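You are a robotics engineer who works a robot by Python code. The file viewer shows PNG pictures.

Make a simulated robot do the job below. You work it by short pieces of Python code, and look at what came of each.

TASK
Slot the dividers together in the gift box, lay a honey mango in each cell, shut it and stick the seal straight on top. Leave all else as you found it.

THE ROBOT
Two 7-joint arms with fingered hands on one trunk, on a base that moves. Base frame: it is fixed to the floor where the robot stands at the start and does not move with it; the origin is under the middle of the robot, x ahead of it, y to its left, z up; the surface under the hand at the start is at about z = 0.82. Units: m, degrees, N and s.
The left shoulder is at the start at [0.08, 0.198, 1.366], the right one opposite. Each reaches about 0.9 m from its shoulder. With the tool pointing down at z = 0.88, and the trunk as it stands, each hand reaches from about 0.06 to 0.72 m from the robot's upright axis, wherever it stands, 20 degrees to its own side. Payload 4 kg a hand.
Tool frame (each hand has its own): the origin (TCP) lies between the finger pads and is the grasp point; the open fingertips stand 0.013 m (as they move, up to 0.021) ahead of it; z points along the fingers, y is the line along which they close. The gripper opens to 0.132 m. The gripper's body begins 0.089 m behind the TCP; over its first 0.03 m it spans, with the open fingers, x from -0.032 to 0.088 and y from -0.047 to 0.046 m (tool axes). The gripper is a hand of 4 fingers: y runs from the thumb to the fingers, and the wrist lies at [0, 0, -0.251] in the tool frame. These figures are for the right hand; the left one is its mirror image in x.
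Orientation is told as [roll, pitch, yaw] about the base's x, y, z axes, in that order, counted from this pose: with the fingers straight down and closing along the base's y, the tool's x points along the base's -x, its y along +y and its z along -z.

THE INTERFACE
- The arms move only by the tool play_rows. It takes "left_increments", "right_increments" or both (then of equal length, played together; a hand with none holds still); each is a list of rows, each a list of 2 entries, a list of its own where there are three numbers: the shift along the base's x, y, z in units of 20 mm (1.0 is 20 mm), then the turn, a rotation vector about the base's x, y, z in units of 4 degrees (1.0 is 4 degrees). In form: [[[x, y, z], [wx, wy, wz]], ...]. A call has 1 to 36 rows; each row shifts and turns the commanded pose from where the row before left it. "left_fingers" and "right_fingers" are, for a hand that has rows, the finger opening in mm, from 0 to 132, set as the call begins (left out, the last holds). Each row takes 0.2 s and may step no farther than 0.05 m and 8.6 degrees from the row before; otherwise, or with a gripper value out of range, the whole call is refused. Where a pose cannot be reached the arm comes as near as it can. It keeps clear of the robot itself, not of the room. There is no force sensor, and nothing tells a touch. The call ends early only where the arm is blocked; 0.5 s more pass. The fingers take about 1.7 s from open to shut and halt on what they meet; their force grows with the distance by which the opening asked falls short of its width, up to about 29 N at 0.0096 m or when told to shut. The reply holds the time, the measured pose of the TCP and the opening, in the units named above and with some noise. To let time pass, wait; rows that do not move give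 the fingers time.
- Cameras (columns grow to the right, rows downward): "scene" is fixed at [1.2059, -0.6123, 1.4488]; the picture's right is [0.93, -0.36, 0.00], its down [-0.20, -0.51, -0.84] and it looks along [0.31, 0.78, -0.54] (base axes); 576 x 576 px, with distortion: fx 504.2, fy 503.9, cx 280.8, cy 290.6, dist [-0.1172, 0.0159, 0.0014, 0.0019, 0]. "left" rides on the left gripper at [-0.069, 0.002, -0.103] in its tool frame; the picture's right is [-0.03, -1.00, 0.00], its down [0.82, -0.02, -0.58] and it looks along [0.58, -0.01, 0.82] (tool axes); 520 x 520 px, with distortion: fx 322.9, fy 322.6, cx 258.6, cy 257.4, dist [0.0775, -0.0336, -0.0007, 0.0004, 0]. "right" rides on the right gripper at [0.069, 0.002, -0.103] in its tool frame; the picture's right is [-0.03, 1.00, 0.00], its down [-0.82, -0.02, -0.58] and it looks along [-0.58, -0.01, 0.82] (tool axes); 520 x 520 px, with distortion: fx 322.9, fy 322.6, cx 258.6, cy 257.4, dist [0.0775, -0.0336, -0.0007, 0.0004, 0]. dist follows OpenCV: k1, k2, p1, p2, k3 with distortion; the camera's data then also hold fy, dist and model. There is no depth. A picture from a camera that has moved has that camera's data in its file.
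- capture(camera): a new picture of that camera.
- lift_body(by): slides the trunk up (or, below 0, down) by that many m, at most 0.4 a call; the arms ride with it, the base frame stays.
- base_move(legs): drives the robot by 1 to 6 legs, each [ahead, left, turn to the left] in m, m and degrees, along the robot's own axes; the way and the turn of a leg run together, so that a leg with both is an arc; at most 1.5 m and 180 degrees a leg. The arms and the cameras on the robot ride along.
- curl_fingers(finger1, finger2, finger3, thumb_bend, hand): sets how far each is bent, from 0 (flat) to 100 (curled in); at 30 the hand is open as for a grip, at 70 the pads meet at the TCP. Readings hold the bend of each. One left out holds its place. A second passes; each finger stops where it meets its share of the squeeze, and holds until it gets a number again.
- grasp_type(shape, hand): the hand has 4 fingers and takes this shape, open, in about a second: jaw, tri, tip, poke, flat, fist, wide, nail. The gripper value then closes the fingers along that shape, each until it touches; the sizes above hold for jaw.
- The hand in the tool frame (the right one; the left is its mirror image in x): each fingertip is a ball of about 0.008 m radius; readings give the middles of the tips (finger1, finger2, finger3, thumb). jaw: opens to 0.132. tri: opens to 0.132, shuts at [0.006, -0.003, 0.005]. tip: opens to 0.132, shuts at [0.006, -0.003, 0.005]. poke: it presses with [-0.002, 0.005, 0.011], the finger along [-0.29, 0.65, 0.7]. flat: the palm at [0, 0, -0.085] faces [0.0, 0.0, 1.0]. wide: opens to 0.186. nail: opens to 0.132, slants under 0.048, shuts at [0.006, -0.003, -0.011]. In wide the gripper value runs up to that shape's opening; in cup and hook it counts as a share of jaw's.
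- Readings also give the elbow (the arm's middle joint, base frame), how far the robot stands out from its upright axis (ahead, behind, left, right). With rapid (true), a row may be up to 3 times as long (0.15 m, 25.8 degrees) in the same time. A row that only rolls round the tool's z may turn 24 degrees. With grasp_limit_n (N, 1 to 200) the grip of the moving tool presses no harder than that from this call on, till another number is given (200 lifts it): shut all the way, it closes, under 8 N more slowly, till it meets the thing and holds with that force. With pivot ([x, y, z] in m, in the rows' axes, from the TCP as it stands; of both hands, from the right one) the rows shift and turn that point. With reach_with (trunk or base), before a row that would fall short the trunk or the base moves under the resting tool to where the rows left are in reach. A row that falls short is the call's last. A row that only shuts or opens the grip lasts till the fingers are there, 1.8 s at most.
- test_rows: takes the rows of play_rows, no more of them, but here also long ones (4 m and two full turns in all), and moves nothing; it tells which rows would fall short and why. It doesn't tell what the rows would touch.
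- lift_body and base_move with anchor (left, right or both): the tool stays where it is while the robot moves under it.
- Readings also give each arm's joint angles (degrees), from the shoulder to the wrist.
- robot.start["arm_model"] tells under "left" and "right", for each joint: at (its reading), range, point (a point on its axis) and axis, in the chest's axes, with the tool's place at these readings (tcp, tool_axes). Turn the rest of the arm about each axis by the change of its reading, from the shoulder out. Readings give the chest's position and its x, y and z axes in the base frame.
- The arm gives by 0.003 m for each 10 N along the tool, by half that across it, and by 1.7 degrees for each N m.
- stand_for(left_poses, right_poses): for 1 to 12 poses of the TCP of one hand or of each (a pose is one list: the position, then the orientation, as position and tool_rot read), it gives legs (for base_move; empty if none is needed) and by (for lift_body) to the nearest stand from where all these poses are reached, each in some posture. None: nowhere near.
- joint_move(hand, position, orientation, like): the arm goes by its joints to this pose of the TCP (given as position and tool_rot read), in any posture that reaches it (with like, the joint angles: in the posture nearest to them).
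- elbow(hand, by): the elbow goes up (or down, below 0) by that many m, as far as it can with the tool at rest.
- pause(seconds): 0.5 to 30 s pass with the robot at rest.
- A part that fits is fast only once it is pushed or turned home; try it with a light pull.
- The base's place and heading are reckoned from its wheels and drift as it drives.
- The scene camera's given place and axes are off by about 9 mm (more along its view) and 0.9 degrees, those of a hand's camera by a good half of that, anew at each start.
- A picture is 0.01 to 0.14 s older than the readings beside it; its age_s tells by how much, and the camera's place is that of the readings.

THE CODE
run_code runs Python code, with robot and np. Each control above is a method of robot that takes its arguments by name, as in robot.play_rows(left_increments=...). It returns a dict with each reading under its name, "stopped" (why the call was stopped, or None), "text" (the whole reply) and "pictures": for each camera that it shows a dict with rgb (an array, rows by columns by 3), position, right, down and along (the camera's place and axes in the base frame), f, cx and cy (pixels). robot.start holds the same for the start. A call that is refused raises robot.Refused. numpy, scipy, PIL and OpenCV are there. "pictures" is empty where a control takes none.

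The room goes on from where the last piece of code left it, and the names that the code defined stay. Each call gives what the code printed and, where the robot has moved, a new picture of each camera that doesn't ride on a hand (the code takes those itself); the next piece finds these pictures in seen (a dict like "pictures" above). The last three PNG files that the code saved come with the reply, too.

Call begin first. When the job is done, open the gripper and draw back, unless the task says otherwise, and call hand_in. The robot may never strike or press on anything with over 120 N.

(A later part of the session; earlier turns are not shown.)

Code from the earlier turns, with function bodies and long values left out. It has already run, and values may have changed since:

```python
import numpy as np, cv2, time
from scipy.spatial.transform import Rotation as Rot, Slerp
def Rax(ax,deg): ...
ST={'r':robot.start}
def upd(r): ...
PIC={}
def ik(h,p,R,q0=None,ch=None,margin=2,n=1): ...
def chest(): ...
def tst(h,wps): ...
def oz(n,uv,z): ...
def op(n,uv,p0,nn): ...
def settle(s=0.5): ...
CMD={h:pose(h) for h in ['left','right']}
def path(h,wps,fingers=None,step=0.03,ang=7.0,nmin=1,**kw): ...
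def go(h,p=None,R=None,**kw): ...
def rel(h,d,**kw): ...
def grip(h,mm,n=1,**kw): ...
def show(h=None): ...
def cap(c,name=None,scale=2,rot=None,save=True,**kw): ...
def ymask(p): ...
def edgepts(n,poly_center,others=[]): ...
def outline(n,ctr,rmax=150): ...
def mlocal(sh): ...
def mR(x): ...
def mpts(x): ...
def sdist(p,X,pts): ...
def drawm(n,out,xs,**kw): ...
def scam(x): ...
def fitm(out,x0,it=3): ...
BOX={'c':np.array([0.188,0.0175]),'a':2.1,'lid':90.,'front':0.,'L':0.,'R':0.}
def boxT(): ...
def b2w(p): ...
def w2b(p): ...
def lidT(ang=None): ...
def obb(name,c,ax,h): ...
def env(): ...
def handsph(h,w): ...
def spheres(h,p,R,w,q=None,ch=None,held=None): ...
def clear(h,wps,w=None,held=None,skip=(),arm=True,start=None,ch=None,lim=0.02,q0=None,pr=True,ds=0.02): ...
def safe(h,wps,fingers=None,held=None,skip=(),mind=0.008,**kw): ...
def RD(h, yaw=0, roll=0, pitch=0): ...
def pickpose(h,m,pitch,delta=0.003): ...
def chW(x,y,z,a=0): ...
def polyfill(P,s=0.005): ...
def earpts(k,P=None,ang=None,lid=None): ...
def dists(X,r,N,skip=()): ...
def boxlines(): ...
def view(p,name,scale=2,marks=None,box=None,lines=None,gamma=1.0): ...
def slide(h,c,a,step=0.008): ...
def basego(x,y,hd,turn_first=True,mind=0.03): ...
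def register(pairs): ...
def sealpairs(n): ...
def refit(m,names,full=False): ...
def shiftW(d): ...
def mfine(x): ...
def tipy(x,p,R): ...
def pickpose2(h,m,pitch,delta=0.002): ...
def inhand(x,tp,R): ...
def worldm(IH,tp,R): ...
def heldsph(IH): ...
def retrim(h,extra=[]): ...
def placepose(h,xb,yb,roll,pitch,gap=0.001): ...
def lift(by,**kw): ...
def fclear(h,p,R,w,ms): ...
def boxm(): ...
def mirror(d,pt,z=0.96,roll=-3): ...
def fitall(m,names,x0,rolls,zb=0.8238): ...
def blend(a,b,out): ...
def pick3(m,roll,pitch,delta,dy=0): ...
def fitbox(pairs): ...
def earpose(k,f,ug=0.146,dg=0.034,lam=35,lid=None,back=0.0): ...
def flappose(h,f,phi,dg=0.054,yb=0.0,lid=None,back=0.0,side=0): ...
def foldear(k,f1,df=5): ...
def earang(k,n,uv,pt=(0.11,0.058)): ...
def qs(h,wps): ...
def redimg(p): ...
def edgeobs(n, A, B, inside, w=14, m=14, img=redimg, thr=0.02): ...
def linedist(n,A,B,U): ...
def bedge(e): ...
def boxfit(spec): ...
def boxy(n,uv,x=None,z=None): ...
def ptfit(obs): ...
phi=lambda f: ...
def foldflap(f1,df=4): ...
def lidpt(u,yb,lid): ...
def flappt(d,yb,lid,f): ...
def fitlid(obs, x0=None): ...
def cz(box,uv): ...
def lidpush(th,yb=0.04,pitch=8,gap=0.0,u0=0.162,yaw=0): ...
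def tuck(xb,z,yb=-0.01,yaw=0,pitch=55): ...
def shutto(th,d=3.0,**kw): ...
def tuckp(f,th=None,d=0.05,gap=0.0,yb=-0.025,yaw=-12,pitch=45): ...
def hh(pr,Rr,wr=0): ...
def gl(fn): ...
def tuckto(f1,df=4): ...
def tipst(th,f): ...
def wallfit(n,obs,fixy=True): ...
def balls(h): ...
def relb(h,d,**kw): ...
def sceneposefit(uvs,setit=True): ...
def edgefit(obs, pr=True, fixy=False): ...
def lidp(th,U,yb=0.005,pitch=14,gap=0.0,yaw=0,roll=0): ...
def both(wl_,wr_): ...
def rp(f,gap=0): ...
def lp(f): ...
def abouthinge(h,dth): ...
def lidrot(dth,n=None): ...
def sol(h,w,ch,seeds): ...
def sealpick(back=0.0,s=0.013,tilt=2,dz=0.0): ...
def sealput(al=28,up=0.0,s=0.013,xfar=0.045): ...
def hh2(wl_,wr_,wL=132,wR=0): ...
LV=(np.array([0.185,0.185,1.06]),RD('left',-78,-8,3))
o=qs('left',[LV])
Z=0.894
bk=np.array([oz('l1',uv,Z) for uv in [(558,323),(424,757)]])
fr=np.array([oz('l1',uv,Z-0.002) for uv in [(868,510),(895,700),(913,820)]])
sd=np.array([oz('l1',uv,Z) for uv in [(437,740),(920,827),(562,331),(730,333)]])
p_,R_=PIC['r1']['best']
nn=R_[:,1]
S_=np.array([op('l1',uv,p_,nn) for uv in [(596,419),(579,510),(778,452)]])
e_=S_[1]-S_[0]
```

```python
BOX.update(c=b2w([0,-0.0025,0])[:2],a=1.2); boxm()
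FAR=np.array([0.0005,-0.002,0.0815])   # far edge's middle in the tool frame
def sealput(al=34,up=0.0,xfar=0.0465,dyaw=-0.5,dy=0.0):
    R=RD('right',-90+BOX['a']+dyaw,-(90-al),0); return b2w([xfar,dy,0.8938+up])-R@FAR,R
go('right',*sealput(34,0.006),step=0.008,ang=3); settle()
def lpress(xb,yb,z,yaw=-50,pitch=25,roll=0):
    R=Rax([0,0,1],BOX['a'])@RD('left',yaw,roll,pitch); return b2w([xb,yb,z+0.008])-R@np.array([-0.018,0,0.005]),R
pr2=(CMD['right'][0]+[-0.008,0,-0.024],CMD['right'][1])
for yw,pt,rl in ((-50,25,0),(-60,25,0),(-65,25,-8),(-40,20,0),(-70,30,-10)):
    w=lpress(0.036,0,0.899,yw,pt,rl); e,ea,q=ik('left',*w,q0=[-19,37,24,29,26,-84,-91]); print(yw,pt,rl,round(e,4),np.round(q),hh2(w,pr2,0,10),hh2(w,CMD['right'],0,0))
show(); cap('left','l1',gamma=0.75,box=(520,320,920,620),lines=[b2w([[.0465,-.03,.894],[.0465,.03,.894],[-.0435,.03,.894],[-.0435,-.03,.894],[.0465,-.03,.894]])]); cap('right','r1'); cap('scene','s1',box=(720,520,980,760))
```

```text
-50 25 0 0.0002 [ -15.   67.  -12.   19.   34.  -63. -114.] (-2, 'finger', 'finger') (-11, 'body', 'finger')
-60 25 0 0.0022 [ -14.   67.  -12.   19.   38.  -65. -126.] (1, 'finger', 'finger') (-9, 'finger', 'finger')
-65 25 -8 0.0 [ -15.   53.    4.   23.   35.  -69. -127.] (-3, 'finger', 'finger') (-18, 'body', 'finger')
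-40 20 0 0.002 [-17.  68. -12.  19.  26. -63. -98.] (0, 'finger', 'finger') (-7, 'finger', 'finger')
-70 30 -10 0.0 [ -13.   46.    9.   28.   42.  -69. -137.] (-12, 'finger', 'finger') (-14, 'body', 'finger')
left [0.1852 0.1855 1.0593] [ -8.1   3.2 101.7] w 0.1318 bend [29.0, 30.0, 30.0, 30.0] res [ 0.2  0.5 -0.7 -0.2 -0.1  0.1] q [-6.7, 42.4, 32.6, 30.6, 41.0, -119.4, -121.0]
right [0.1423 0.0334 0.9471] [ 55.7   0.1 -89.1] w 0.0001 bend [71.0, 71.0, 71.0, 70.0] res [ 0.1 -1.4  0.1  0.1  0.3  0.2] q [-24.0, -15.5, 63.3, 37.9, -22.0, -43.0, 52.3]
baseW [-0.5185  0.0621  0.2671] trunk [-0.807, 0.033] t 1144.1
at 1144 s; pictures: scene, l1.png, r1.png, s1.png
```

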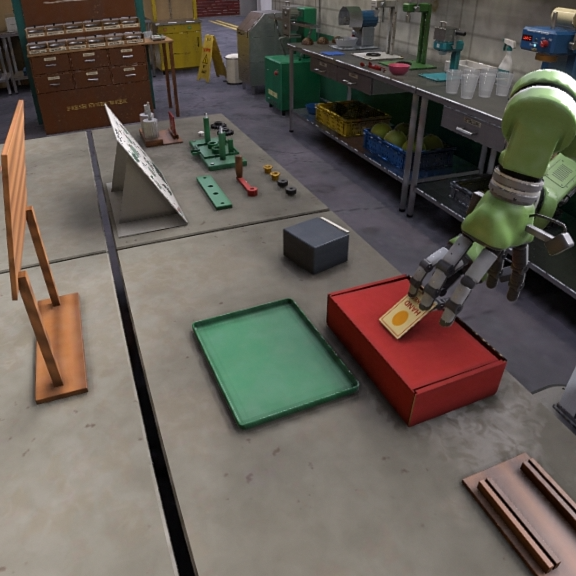

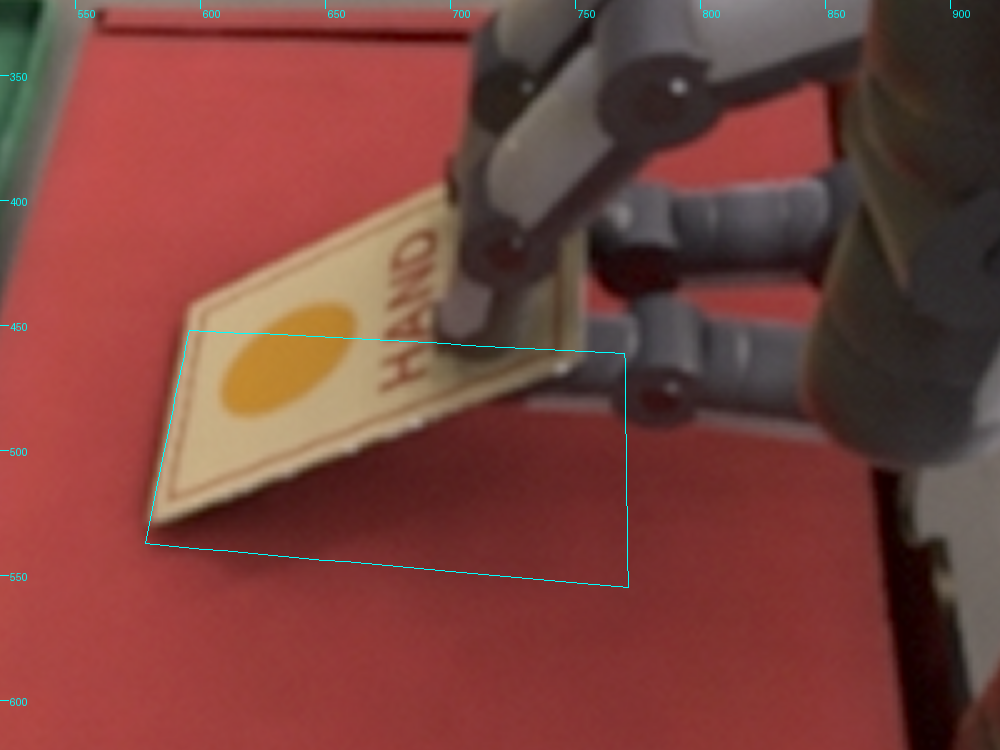

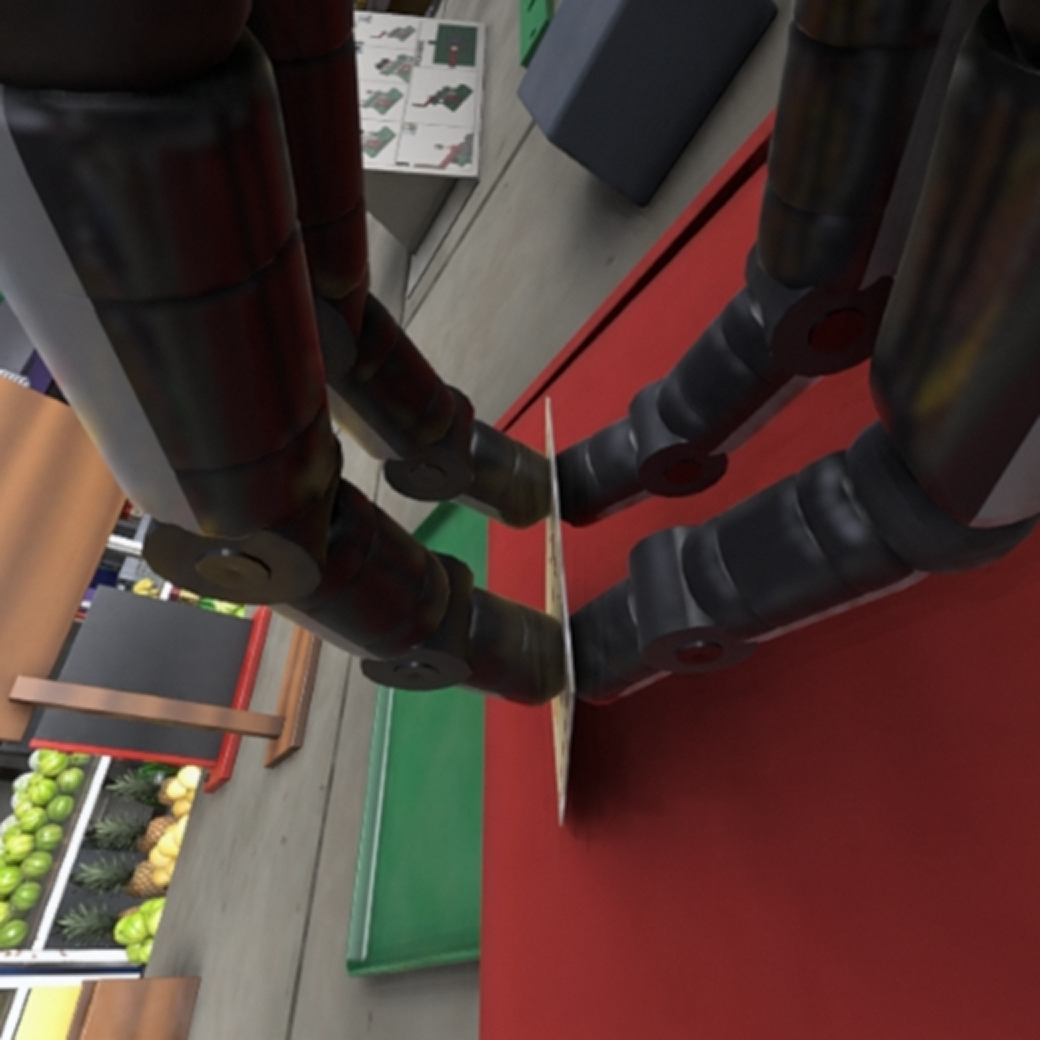

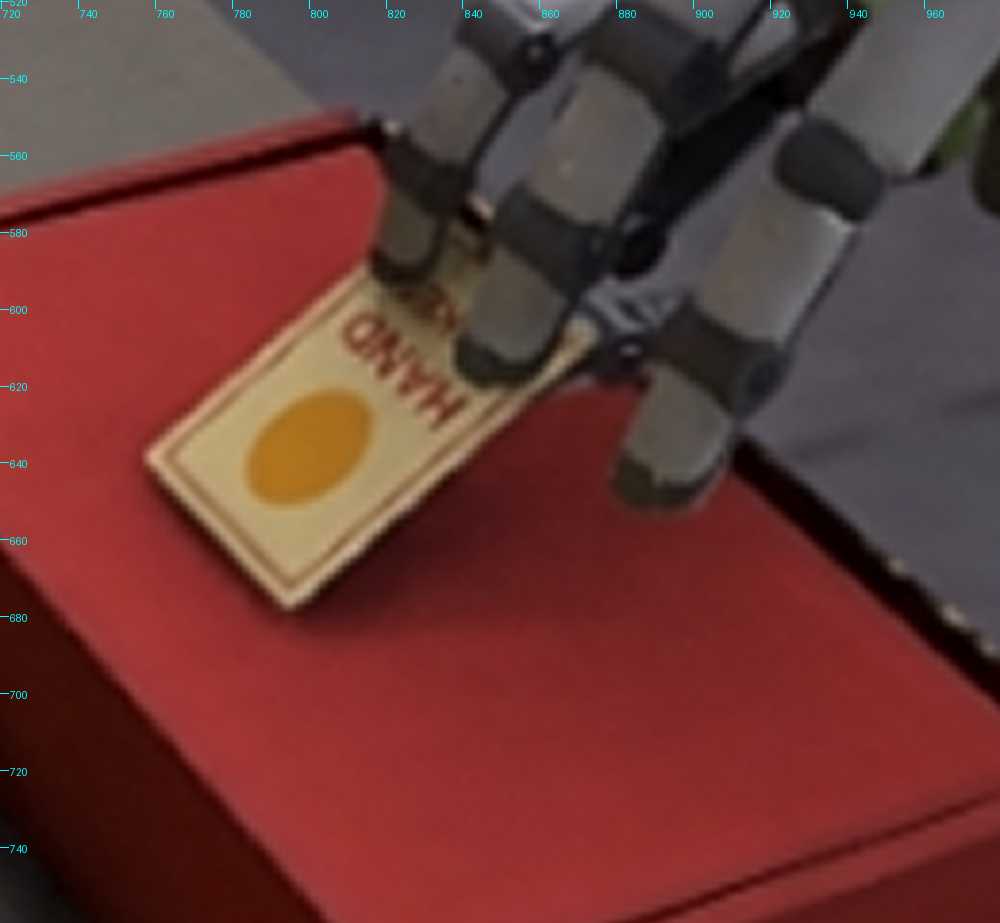

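```python
c0,C0=chest(); res_=[]
def hh3(wl_,ql,wr_,qr,ch,wR=10):
    a=spheres('left',*wl_,0,ql,ch); b=spheres('right',*wr_,wR,qr,ch)
    D=np.linalg.norm(a[0][:,None]-b[0][None],axis=2)-a[1][:,None]-b[1][None]; i,j=np.unravel_index(D.argmin(),D.shape); return round(D.min()*1000),a[2][i],b[2][j]
pr3=(b2w([0.0465-0.0815*np.cos(np.radians(20)),0,0.894+0.028]),RD('right',-90+BOX['a'],-(90-32),0))
for bx,by,dz in ((-0.41,0.03,0),(-0.41,0.03,-0.05),(-0.39,0.0,-0.03)):
    ch=(c0+np.array([bx+0.5185,by-0.0621,dz]),C0)
    e,ea,qr=ik('right',*pr3,q0=[-35,-25,63,60,-22,-50,55],ch=ch); print(bx,by,dz,'right',round(e,4),np.round(qr))
    for yw,pt,rl in ((0,0,0),(-20,0,0),(-40,0,0),(-40,8,0),(-60,5,0),(-90,15,0),(-90,15,8),(-75,10,5)):
        w=lpress(0.036,0,0.899,yw,pt,rl); e,ea,q=ik('left',*w,q0=[-19,37,24,29,26,-84,-45+yw],ch=ch); print('   ',yw,pt,rl,round(e,4),np.round(q),hh3(w,q,pr3,qr,ch))
```

```text
-0.41 0.03 0 right 0.0 [-38. -30.  55.  62. -33. -52.  73.]
    0 0 0 0.0 [ -19.   42.   23.   18.   31. -100.  -39.] (21, 'cam', 'finger')
    -20 0 0 0.0 [ -20.   43.   22.   18.   31. -100.  -58.] (20, 'cam', 'finger')
    -40 0 0 0.0 [ -21.   43.   23.   18.   31. -100.  -78.] (16, 'finger', 'finger')
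    -40 8 0 0.0 [ -19.   27.   34.   29.   33. -100.  -79.] (11, 'finger', 'finger')
    -60 5 0 0.0 [ -20.   32.   32.   24.   34. -101.  -98.] (5, 'finger', 'finger')
    -90 15 0 0.0 [ -15.   28.   35.   27.   46. -102. -133.] (3, 'finger', 'finger')
    -90 15 8 0.0 [ -14.   45.   22.   15.   48. -102. -134.] (9, 'finger', 'finger')
    -75 10 5 0.0 [ -16.   36.   29.   21.   43. -102. -116.] (10, 'finger', 'finger')
-0.41 0.03 -0.05 right 0.0 [-38. -35.  62.  66. -27. -58.  68.]
    0 0 0 0.0 [ -19.   38.   34.   18.   36. -110.  -34.] (21, 'cam', 'finger')
    -20 0 0 0.0 [ -20.   39.   33.   19.   36. -110.  -54.] (20, 'cam', 'finger')
    -40 0 0 0.0 [ -21.   38.   34.   19.   36. -110.  -73.] (16, 'finger', 'finger')
    -40 8 0 0.0 [ -19.   25.   43.   29.   37. -109.  -75.] (11, 'finger', 'finger')
    -60 5 0 0.0 [ -20.   29.   41.   23.   39. -110.  -94.] (5, 'finger', 'finger')
    -90 15 0 0.0 [ -15.   25.   44.   27.   50. -111. -127.] (3, 'finger', 'finger')
    -90 15 8 0.0 [ -14.   39.   34.   15.   53. -112. -127.] (9, 'finger', 'finger')
    -75 10 5 0.0 [ -16.   32.   39.   22.   47. -112. -110.] (10, 'finger', 'finger')
-0.39 0.0 -0.03 right 0.0 [-45. -32.  59.  64. -31. -61.  77.]
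    0 0 0 0.0 [ -17.   27.   41.   24.   37. -113.  -35.] (21, 'cam', 'finger')
    -20 0 0 0.0 [ -18.   27.   41.   24.   37. -113.  -55.] (20, 'cam', 'finger')
    -40 0 0 0.0 [ -18.   27.   41.   24.   37. -113.  -74.] (16, 'finger', 'finger')
    -40 8 0 0.0 [ -17.   16.   46.   36.   39. -110.  -76.] (11, 'finger', 'finger')
    -60 5 0 0.0 [ -17.   20.   46.   30.   40. -112.  -95.] (5, 'finger', 'finger')
    -90 15 0 0.0 [ -13.   16.   49.   31.   51. -112. -129.] (3, 'finger', 'finger')
    -90 15 8 0.0 [ -12.   29.   42.   19.   54. -115. -128.] (9, 'finger', 'finger')
    -75 10 5 0.0 [ -14.   22.   46.   25.   48. -113. -112.] (10, 'finger', 'finger')
at 1144 s; pictures: none, as the robot has not moved
```

```python
rel('right',[0,0,0.03],step=0.01); cap('left','lA',save=False)
r=upd(robot.base_move(legs=[[0.108,-0.03,0]],anchor='both')); print(r['stopped']); settle(); show()
cap('left','l1',gamma=0.75); cap('right','r1')
```

```text
None
left [0.1849 0.1855 1.0589] [ -8.1   3.  101.7] w 0.1318 bend [29.0, 30.0, 30.0, 30.0] res [-0.1  0.5 -1.1 -0.  -0.1  0.1] q [-4.6, 6.8, 63.0, 46.7, 53.2, -137.9, -111.1]
right [0.1416 0.0312 0.9752] [ 55.7   0.1 -89.2] w 0.0001 bend [71.0, 71.0, 71.0, 70.0] res [-0.6 -3.7 -1.8  0.1  0.3  0.1] q [-36.6, -38.5, 74.1, 55.5, -25.0, -57.1, 66.5]
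baseW [-0.4124  0.0279  0.1671] trunk [-0.805, 0.035] t 1148.8
at 1149 s; pictures: scene, l1.png, r1.png
```

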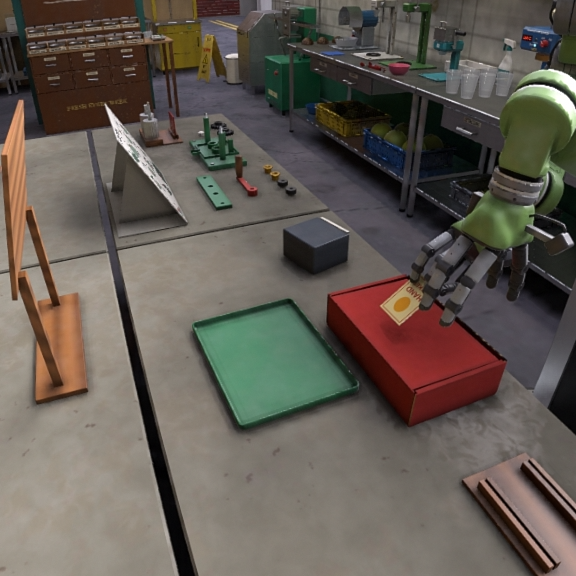

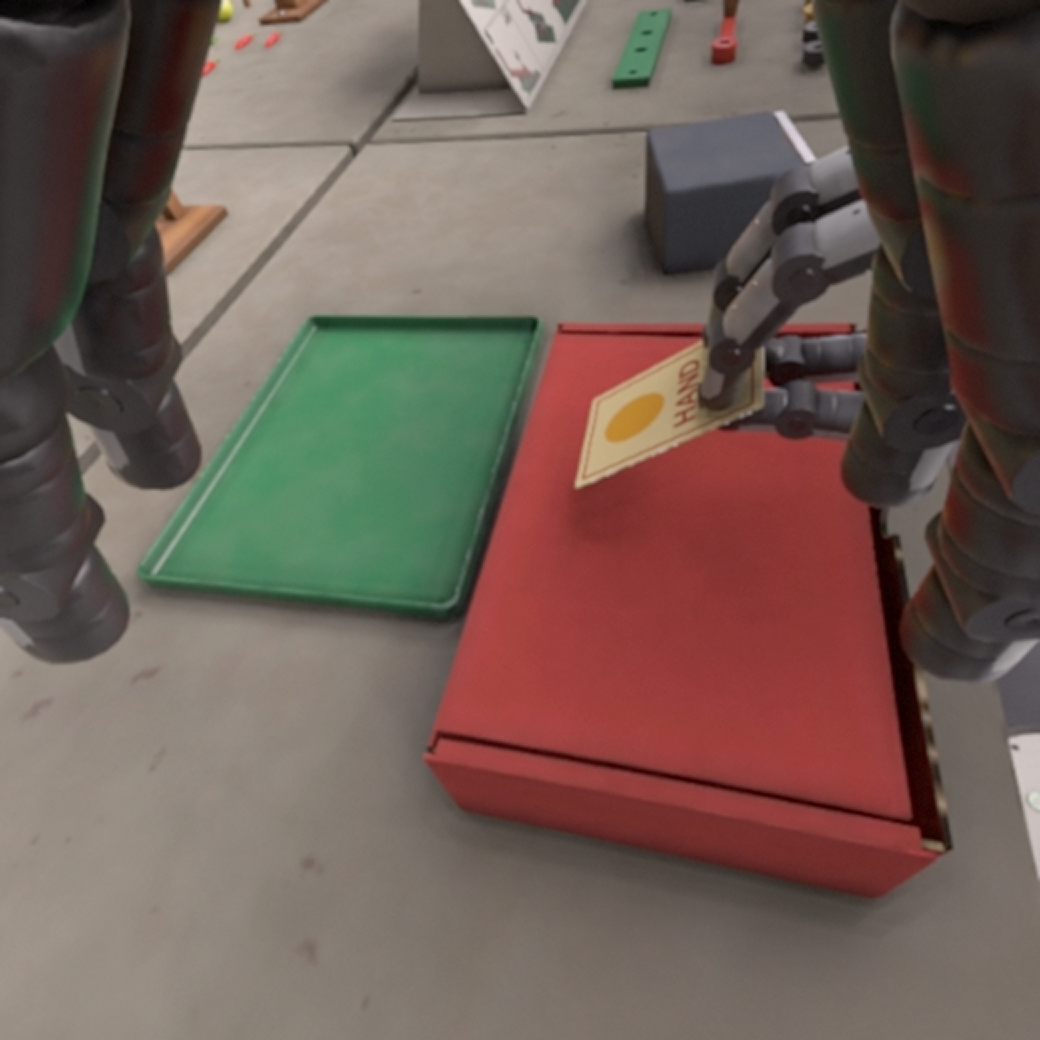

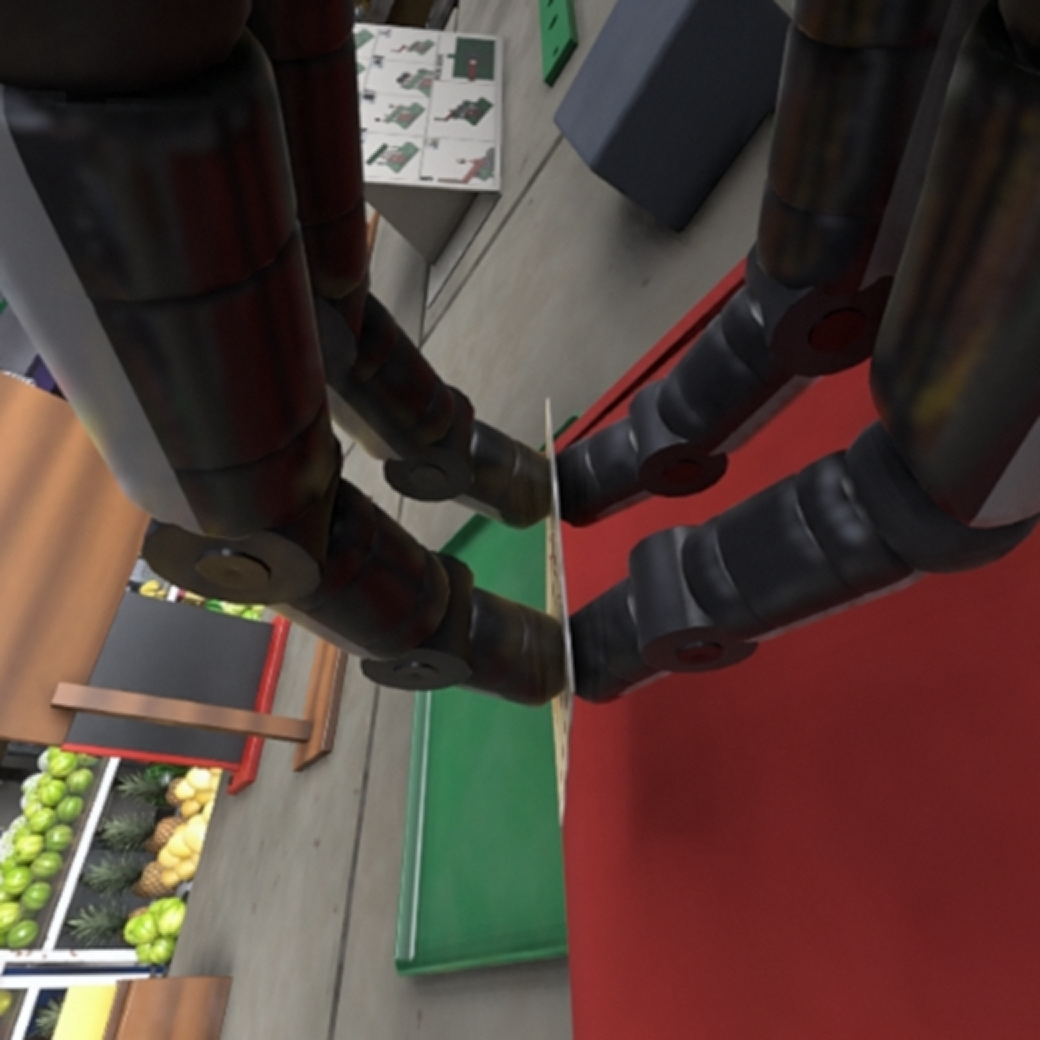

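```python
upd(robot.lift_body(by=0.03,anchor='both')); settle(); show()
TGT=[b2w([[.0465,-.03,.894],[.0465,.03,.894],[-.0435,.03,.894],[-.0435,-.03,.894],[.0465,-.03,.894]])]
w=sealput(32,0.002); qs('right',[w]); go('right',*w,step=0.006,ang=2); settle(); show('right')
cap('left','l1',gamma=0.75,box=(540,380,840,600),lines=TGT); cap('right','r1',box=(400,380,800,900)); cap('scene','s1',box=(720,520,980,760))
```

```text
left [0.185  0.1852 1.0586] [ -8.1   3.  101.7] w 0.1318 bend [29.0, 30.0, 30.0, 30.0] res [ 0.   0.2 -1.4 -0.  -0.1  0.1] q [-4.5, 5.5, 61.6, 46.3, 49.2, -132.1, -115.2]
right [0.1413 0.031  0.9751] [ 55.7   0.1 -89.2] w 0.0001 bend [71.0, 71.0, 71.0, 70.0] res [-0.9 -3.8 -1.9  0.1  0.3  0.1] q [-36.6, -37.3, 73.0, 51.4, -28.6, -53.4, 69.1]
baseW [-0.4124  0.0279  0.1671] trunk [-0.829, 0.011] t 1150.4
q2 [-35 -34 -32] last [-38 -32  65  49 -38 -48  77   0] miss 0.0
right [0.1419 0.0315 0.9398] [ 57.7   0.  -89.2] w 0.0001 bend [71.0, 71.0, 71.0, 70.0] res [ 1.3 -3.3 -0.9 -0.   0.3  0.1] q [-37.0, -33.0, 65.1, 48.7, -37.9, -47.5, 76.4]
at 1153 s; pictures: scene, l1.png, r1.png, s1.png
```

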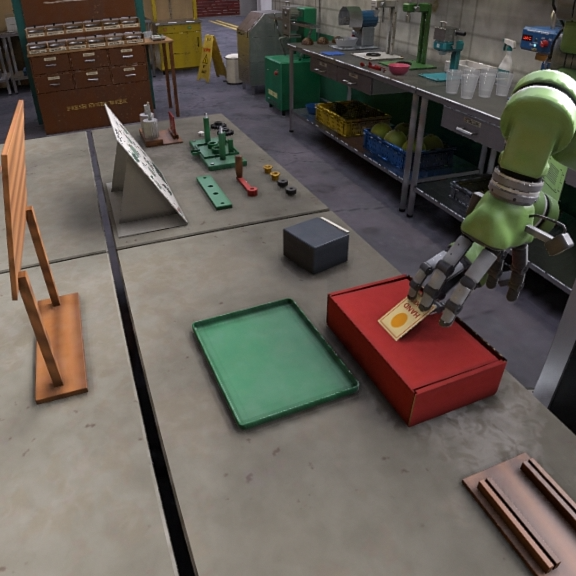

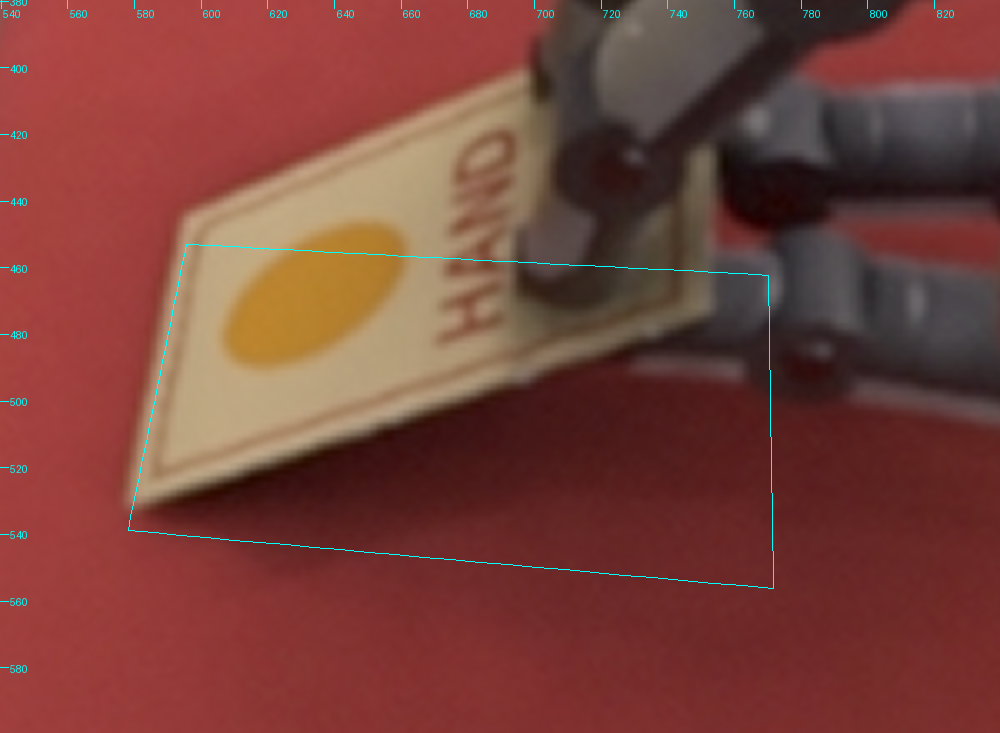

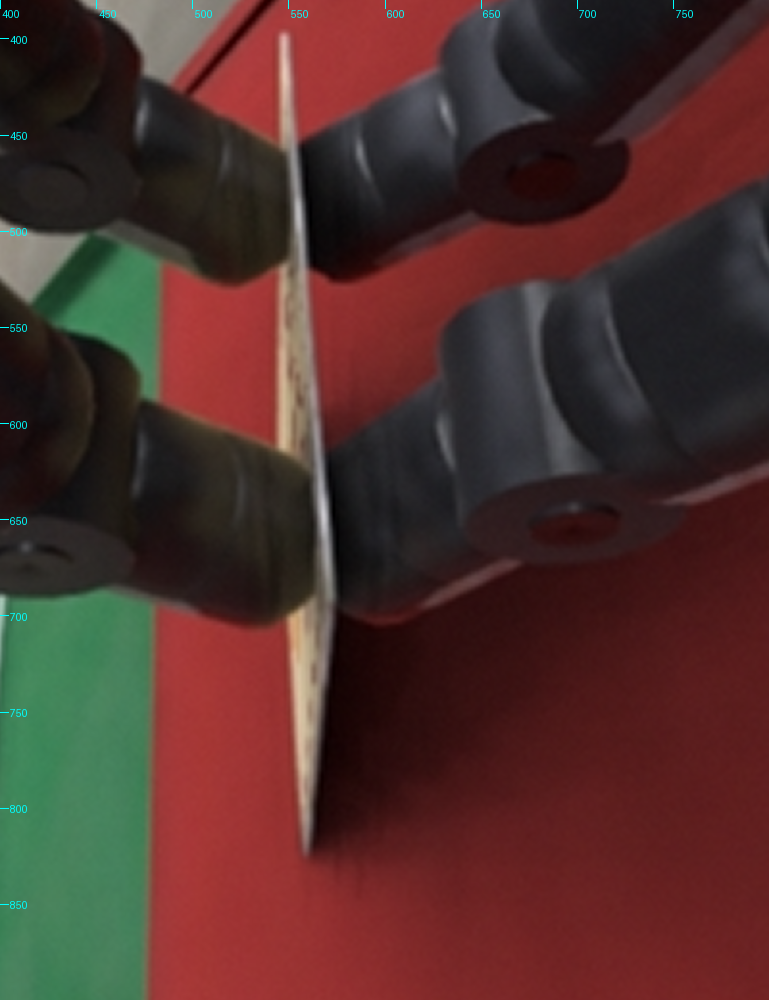

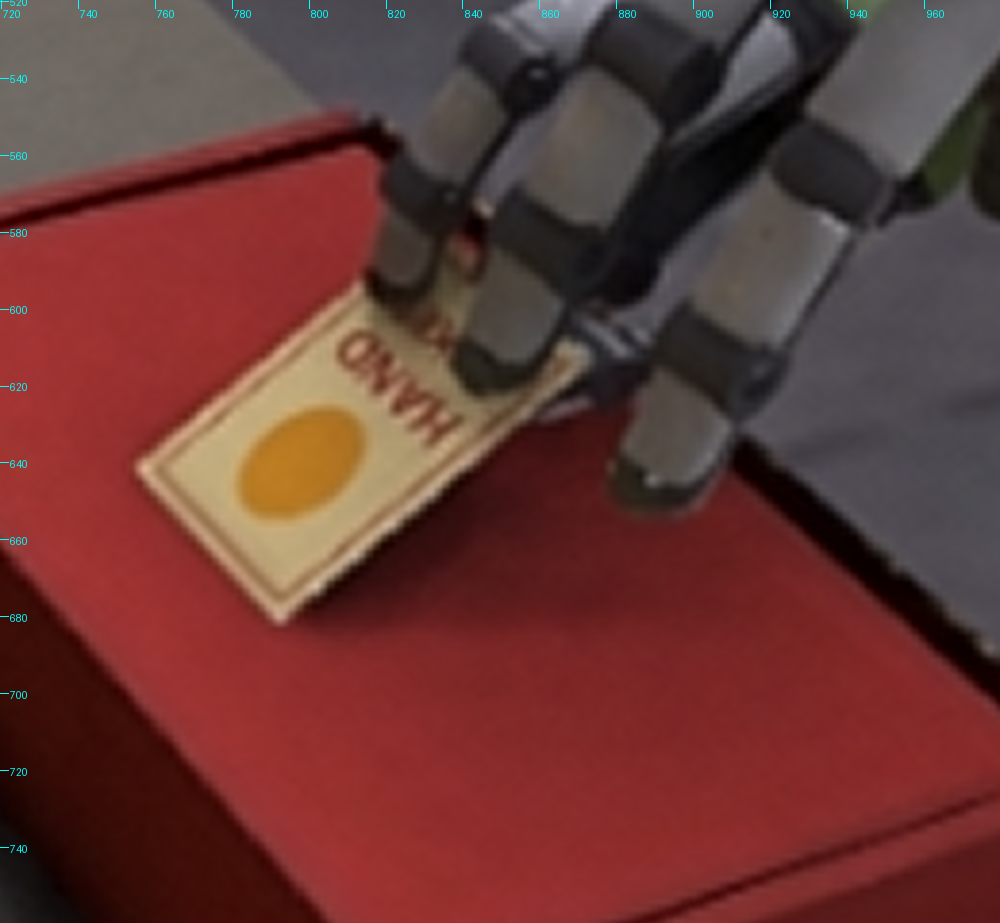

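```python
relb('right',[0,0.002,0]); relb('right',[0,0,-0.002])
pA=CMD['right'][0].copy(); a0=np.radians(33.5)
path('right',[(pA+boxT()[1]@np.array([-0.0765*(np.cos(a_)-np.cos(a0)),0,0.0765*(np.sin(a_)-np.sin(a0))]),CMD['right'][1]) for a_ in np.radians(np.linspace(33.5,27.5,4)[1:])],step=0.004)
show('right'); cap('left','l1',gamma=0.75,box=(540,380,840,600),lines=TGT); cap('right','r1',box=(400,380,800,900)); cap('scene','s1',box=(720,520,980,760))
```

```text
off aim right [ 0.9 -4.3 -0.6 -0.   0.3  0.1]
off aim right [ 0.1 -4.2 -1.  -0.   0.3  0.1]
off aim right [-0.6 -4.3  0.3 -0.   0.3  0.1]
right [0.1359 0.0325 0.9321] [ 57.7   0.  -89.2] w 0.0001 bend [71.0, 71.0, 71.0, 70.0] res [-0.6 -4.3  0.3 -0.   0.3  0.1] q [-37.8, -32.5, 63.6, 48.7, -39.4, -47.4, 78.4]
at 1155 s; pictures: scene, l1.png, r1.png, s1.png
```

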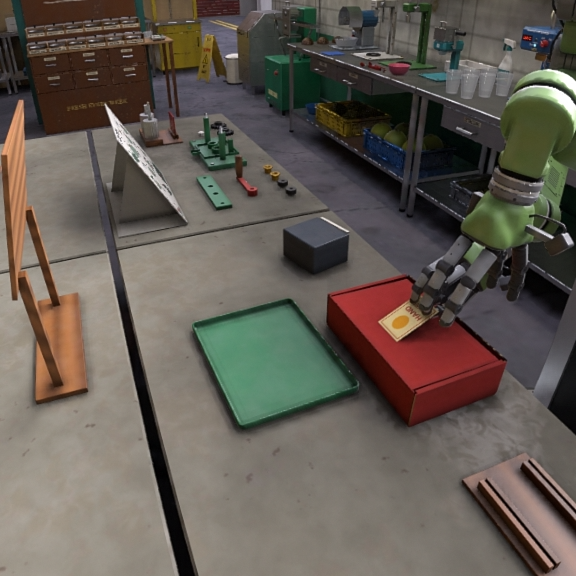

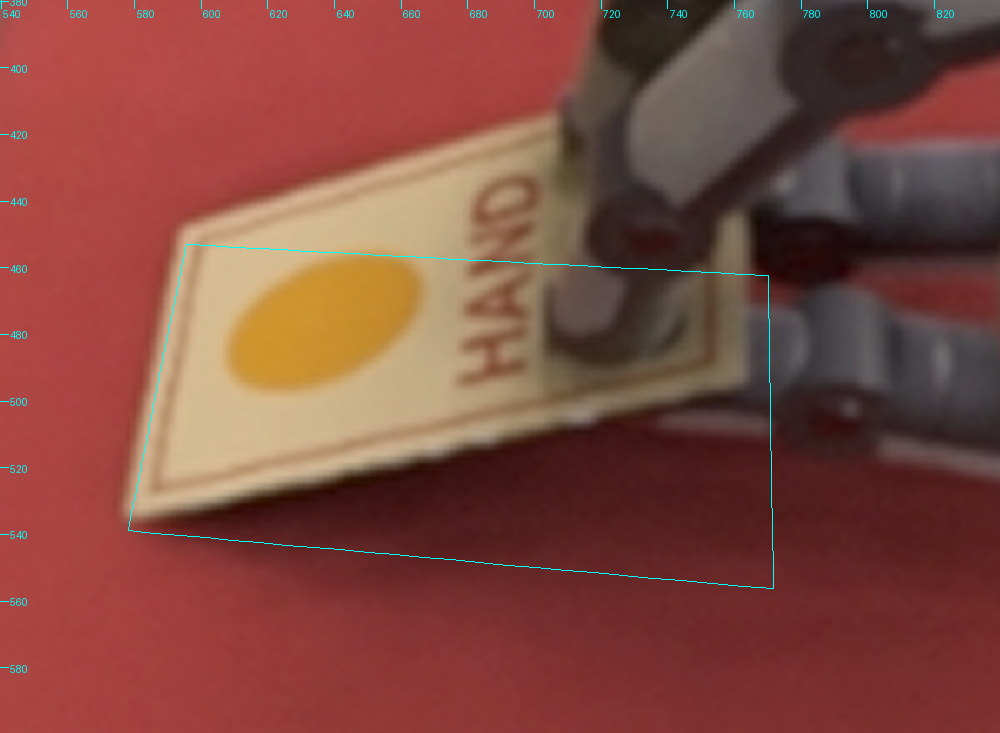

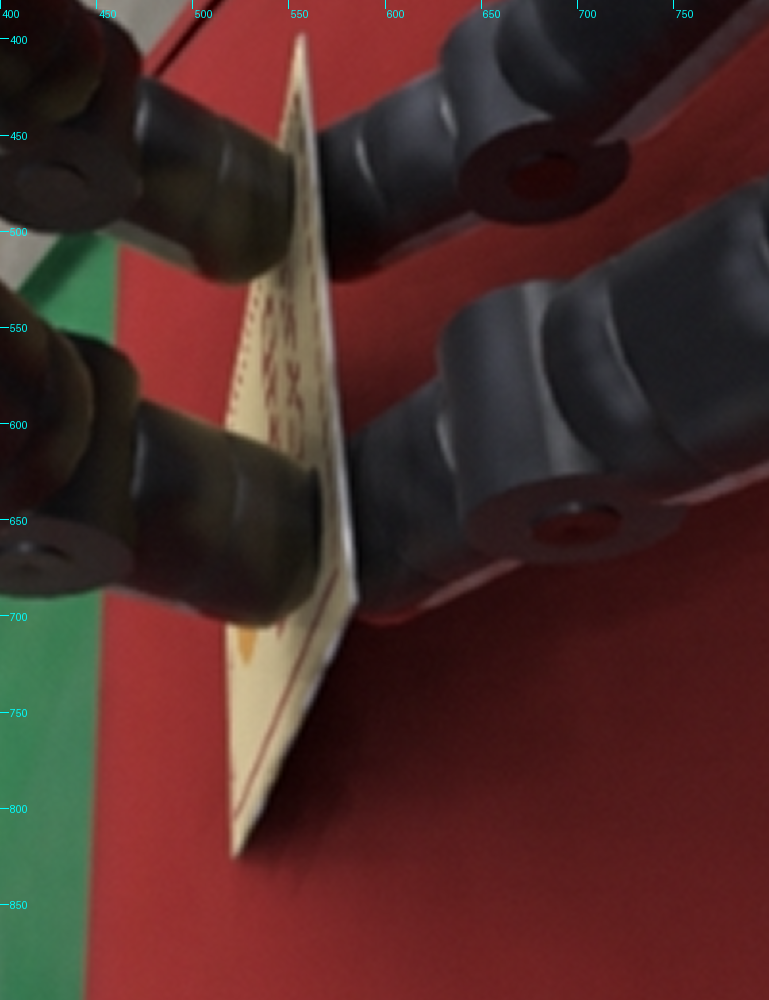

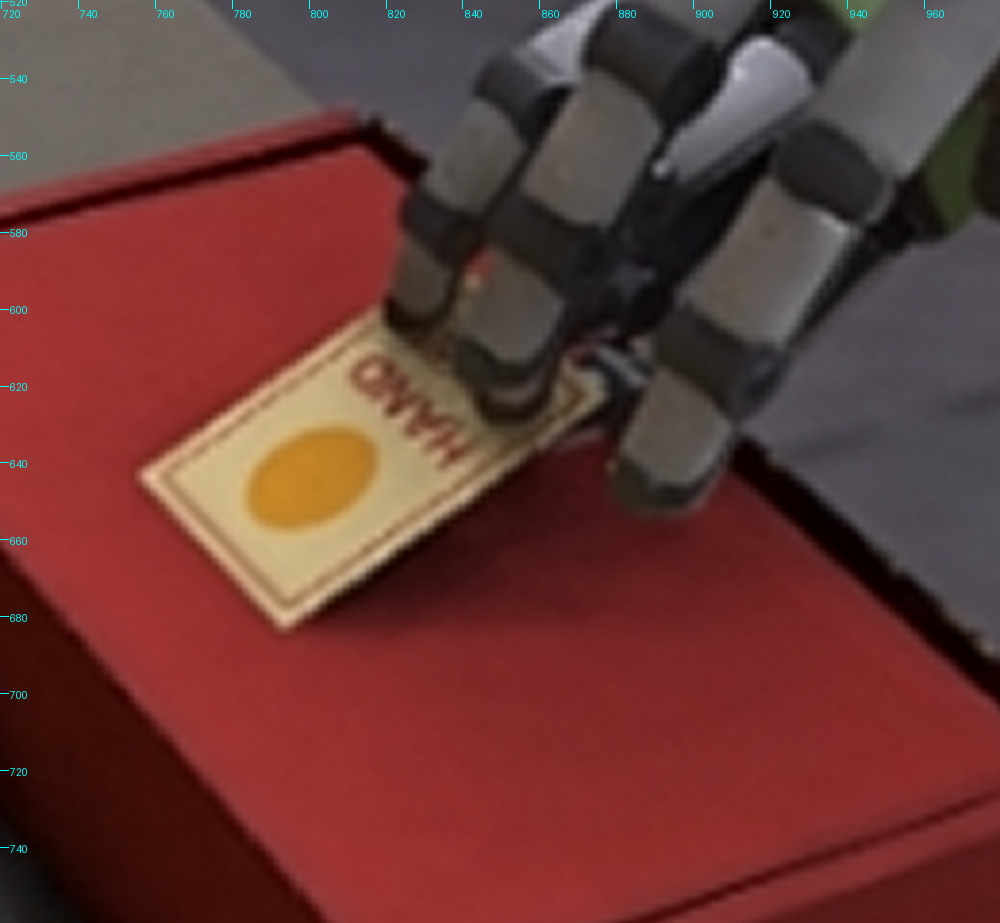

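```python
relb('right',[-0.0013,0,-0.003]); grip('left',0,grasp_limit_n=20)
def lball(xb,yb,zc,yaw=-15,pitch=0): return lpress(xb,yb,zc-0.008,yaw,pitch)
wl=[(np.array([0.23,0.12,1.04]),RD('left',-45,0,0)),lball(0.048,0.005,0.98,-20),lball(0.042,-0.001,0.925)]
o=qs('left',wl); 
def along(h,wps,n=4):
    p0_,Ra=CMD[h]; out=[]
    for p_,R_ in wps:
        rv=Rot.from_matrix(R_@Ra.T).as_rotvec()
        out+=[(p0_+(p_-p0_)*t,Rot.from_rotvec(rv*t).as_matrix()@Ra) for t in np.arange(1,n+1)/n]; p0_,Ra=p_,R_
    return out
hs=[hh2(w,CMD['right'],0,0) for w in along('left',wl)]; print(hs); t_=tst('left',wl+[lball(0.04,-0.001,0.903)]); print(t_)
if min(h_[0] for h_ in hs)>12 and t_.startswith('every'):
    safe('left',wl,step=0.02); settle(); show(); cap('left','l1',gamma=0.75,lines=TGT); cap('right','r1',box=(300,380,800,900)); cap('scene','s1',box=(720,500,980,760))
```

```text
q2 [14 24 34 36 40 45 46 47 50] last [-20  50  13  16  29 -95 -56   0] miss 0.0
[(114, 'finger', 'finger'), (108, 'finger', 'finger'), (107, 'finger', 'finger'), (101, 'finger', 'finger'), (83, 'finger', 'finger'), (69, 'finger', 'finger'), (60, 'finger', 'finger'), (53, 'finger', 'finger'), (46, 'finger', 'finger'), (40, 'finger', 'finger'), (38, 'finger', 'finger'), (33, 'cam', 'finger')]
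every row is in reach
left near {} 
left [0.2218 0.0283 0.9286] [ -0.1  -0.1 166.4] w 0.0001 bend [71.0, 71.0, 71.0, 70.0] res [ 0.2 -2.5 -1.4  0.1  0.1  0.2] q [-20.0, 48.2, 16.6, 14.9, 28.8, -95.3, -55.2]
right [0.1353 0.0325 0.9287] [ 57.7   0.  -89.2] w 0.0001 bend [71.0, 71.0, 71.0, 70.0] res [ 0.1 -4.2 -0.1 -0.   0.3  0.1] q [-38.0, -32.4, 63.1, 48.7, -39.9, -47.3, 79.1]
baseW [-0.4124  0.0279  0.1671] trunk [-0.835, 0.005] t 1165.4
at 1165 s; pictures: scene, l1.png, r1.png, s1.png
```

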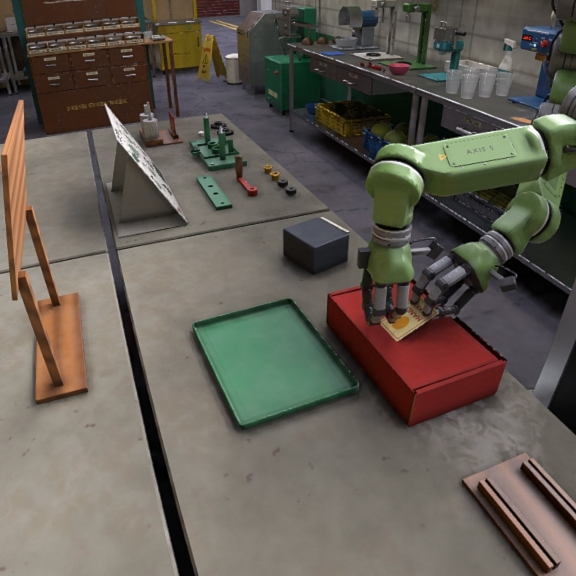

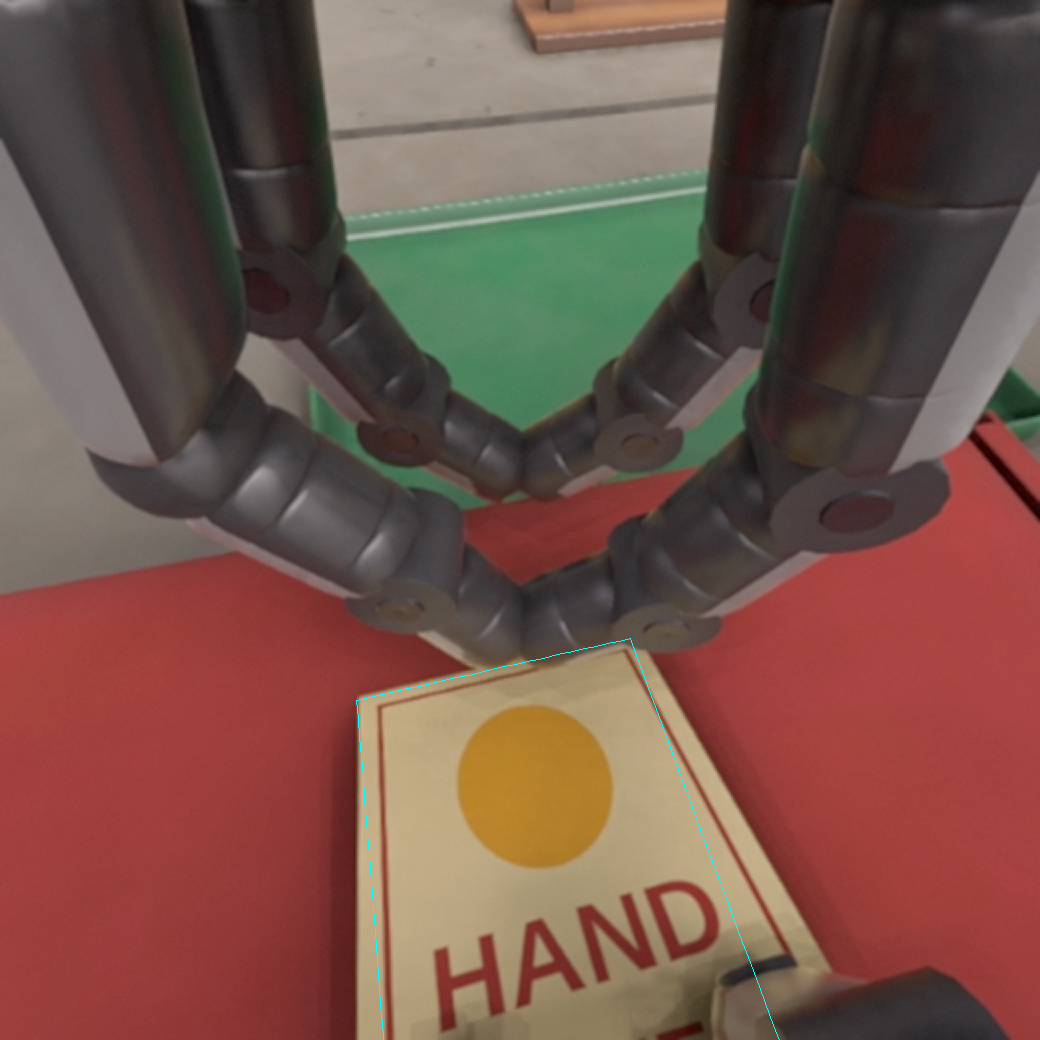

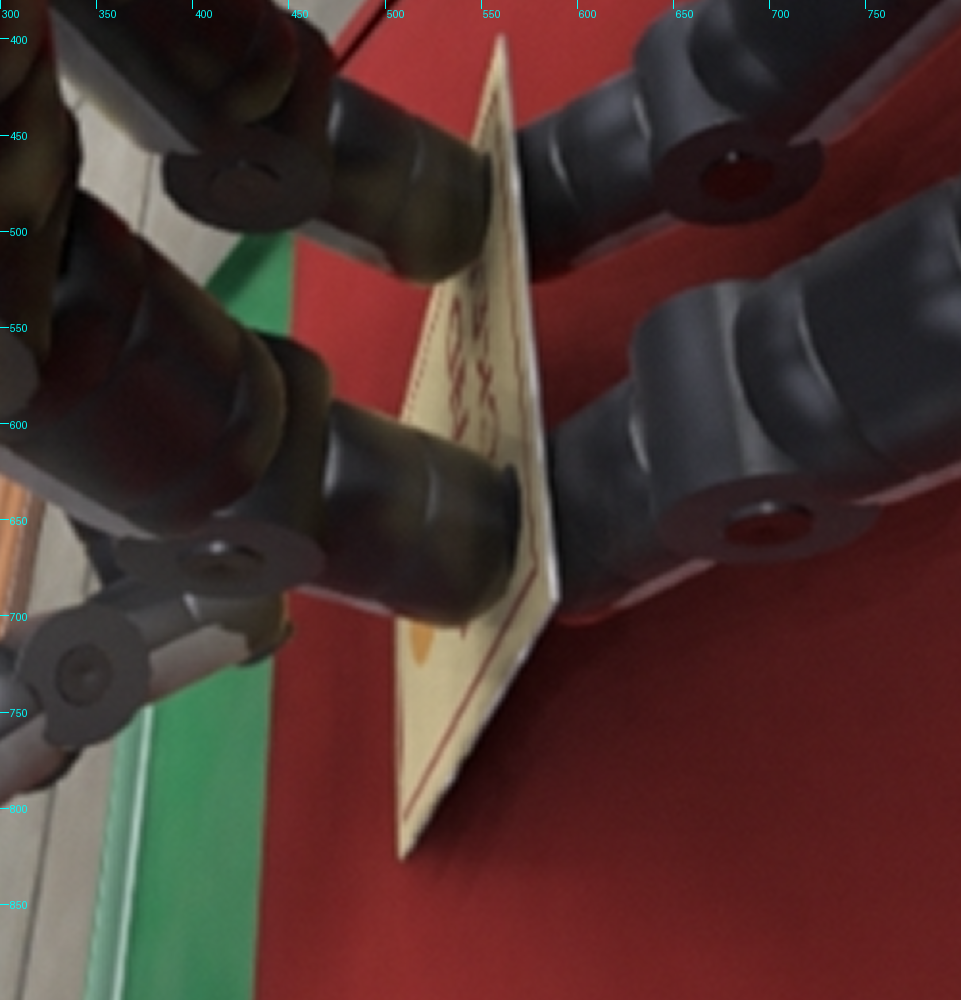

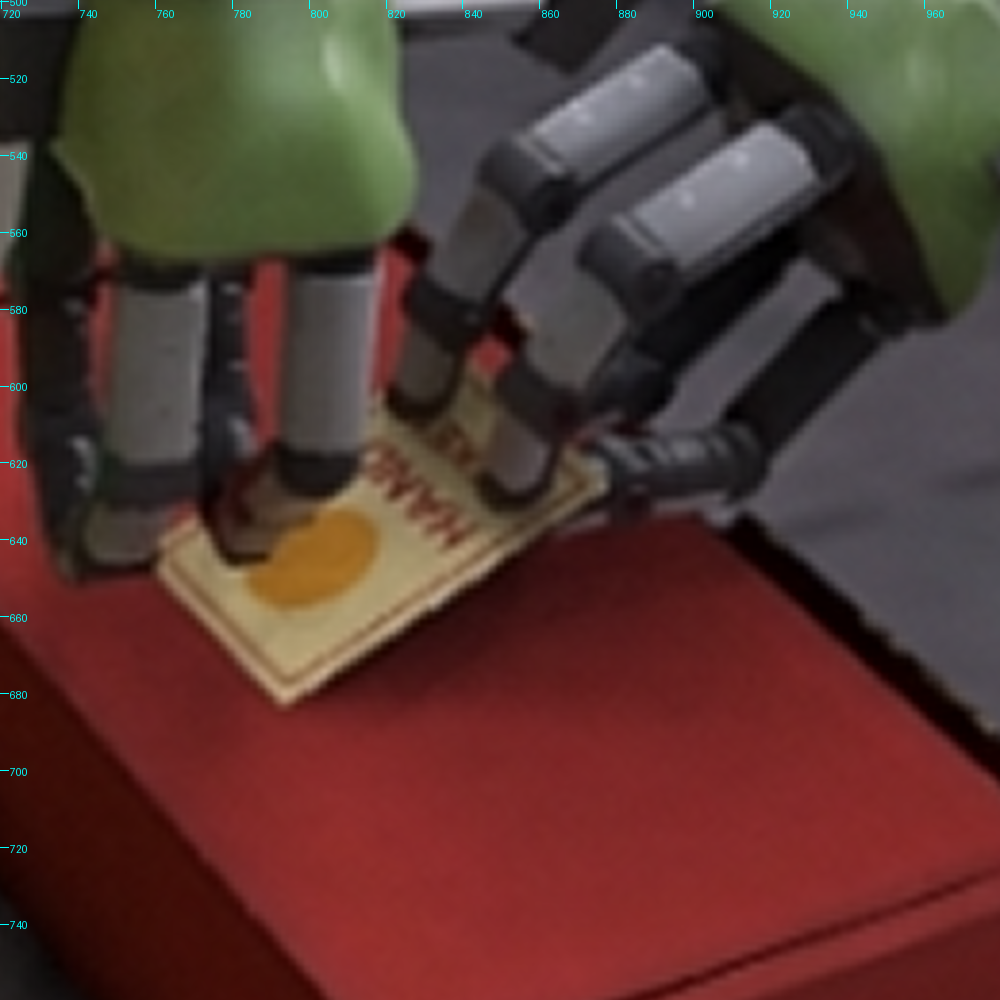

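```python
print(np.round(w2b(np.array([oz('l1',uv,0.8965) for uv in [(358,697),(470,673),(600,648)]])),4), np.round(w2b(np.array([oz('l1',uv,0.8965) for uv in [(0,596),(230,553),(680,470)]])),4))
go('left',*lball(0.040,0.0,0.9105),step=0.004); settle(); show('left'); print(np.round(balls('left'),4))
cap('left','l1',gamma=0.75,box=(300,480,760,860)); cap('right','r1',box=(380,600,620,860),gamma=0.7); cap('scene','s1',box=(720,580,900,720))
```

```text
[[ 0.0461  0.0293  0.8965]
 [ 0.0458  0.0061  0.8965]
 [ 0.0449 -0.0223  0.8965]] [[ 0.0884  0.1031  0.8965]
 [ 0.0885  0.0553  0.8965]
 [ 0.0881 -0.0576  0.8965]]
left [0.2204 0.031  0.9143] [ -0.1  -0.1 166.4] w 0.0001 bend [71.0, 71.0, 71.0, 70.0] res [ 0.8 -0.7 -1.2  0.1  0.1  0.2] q [-19.8, 50.3, 12.1, 14.9, 27.5, -92.3, -56.7]
[[ 0.0392 -0.0068  0.9094]
 [ 0.0741 -0.0148  0.9097]
 [ 0.0771 -0.0062  0.9094]
 [ 0.0403  0.003   0.9095]]
at 1167 s; pictures: scene, l1.png, r1.png, s1.png
```

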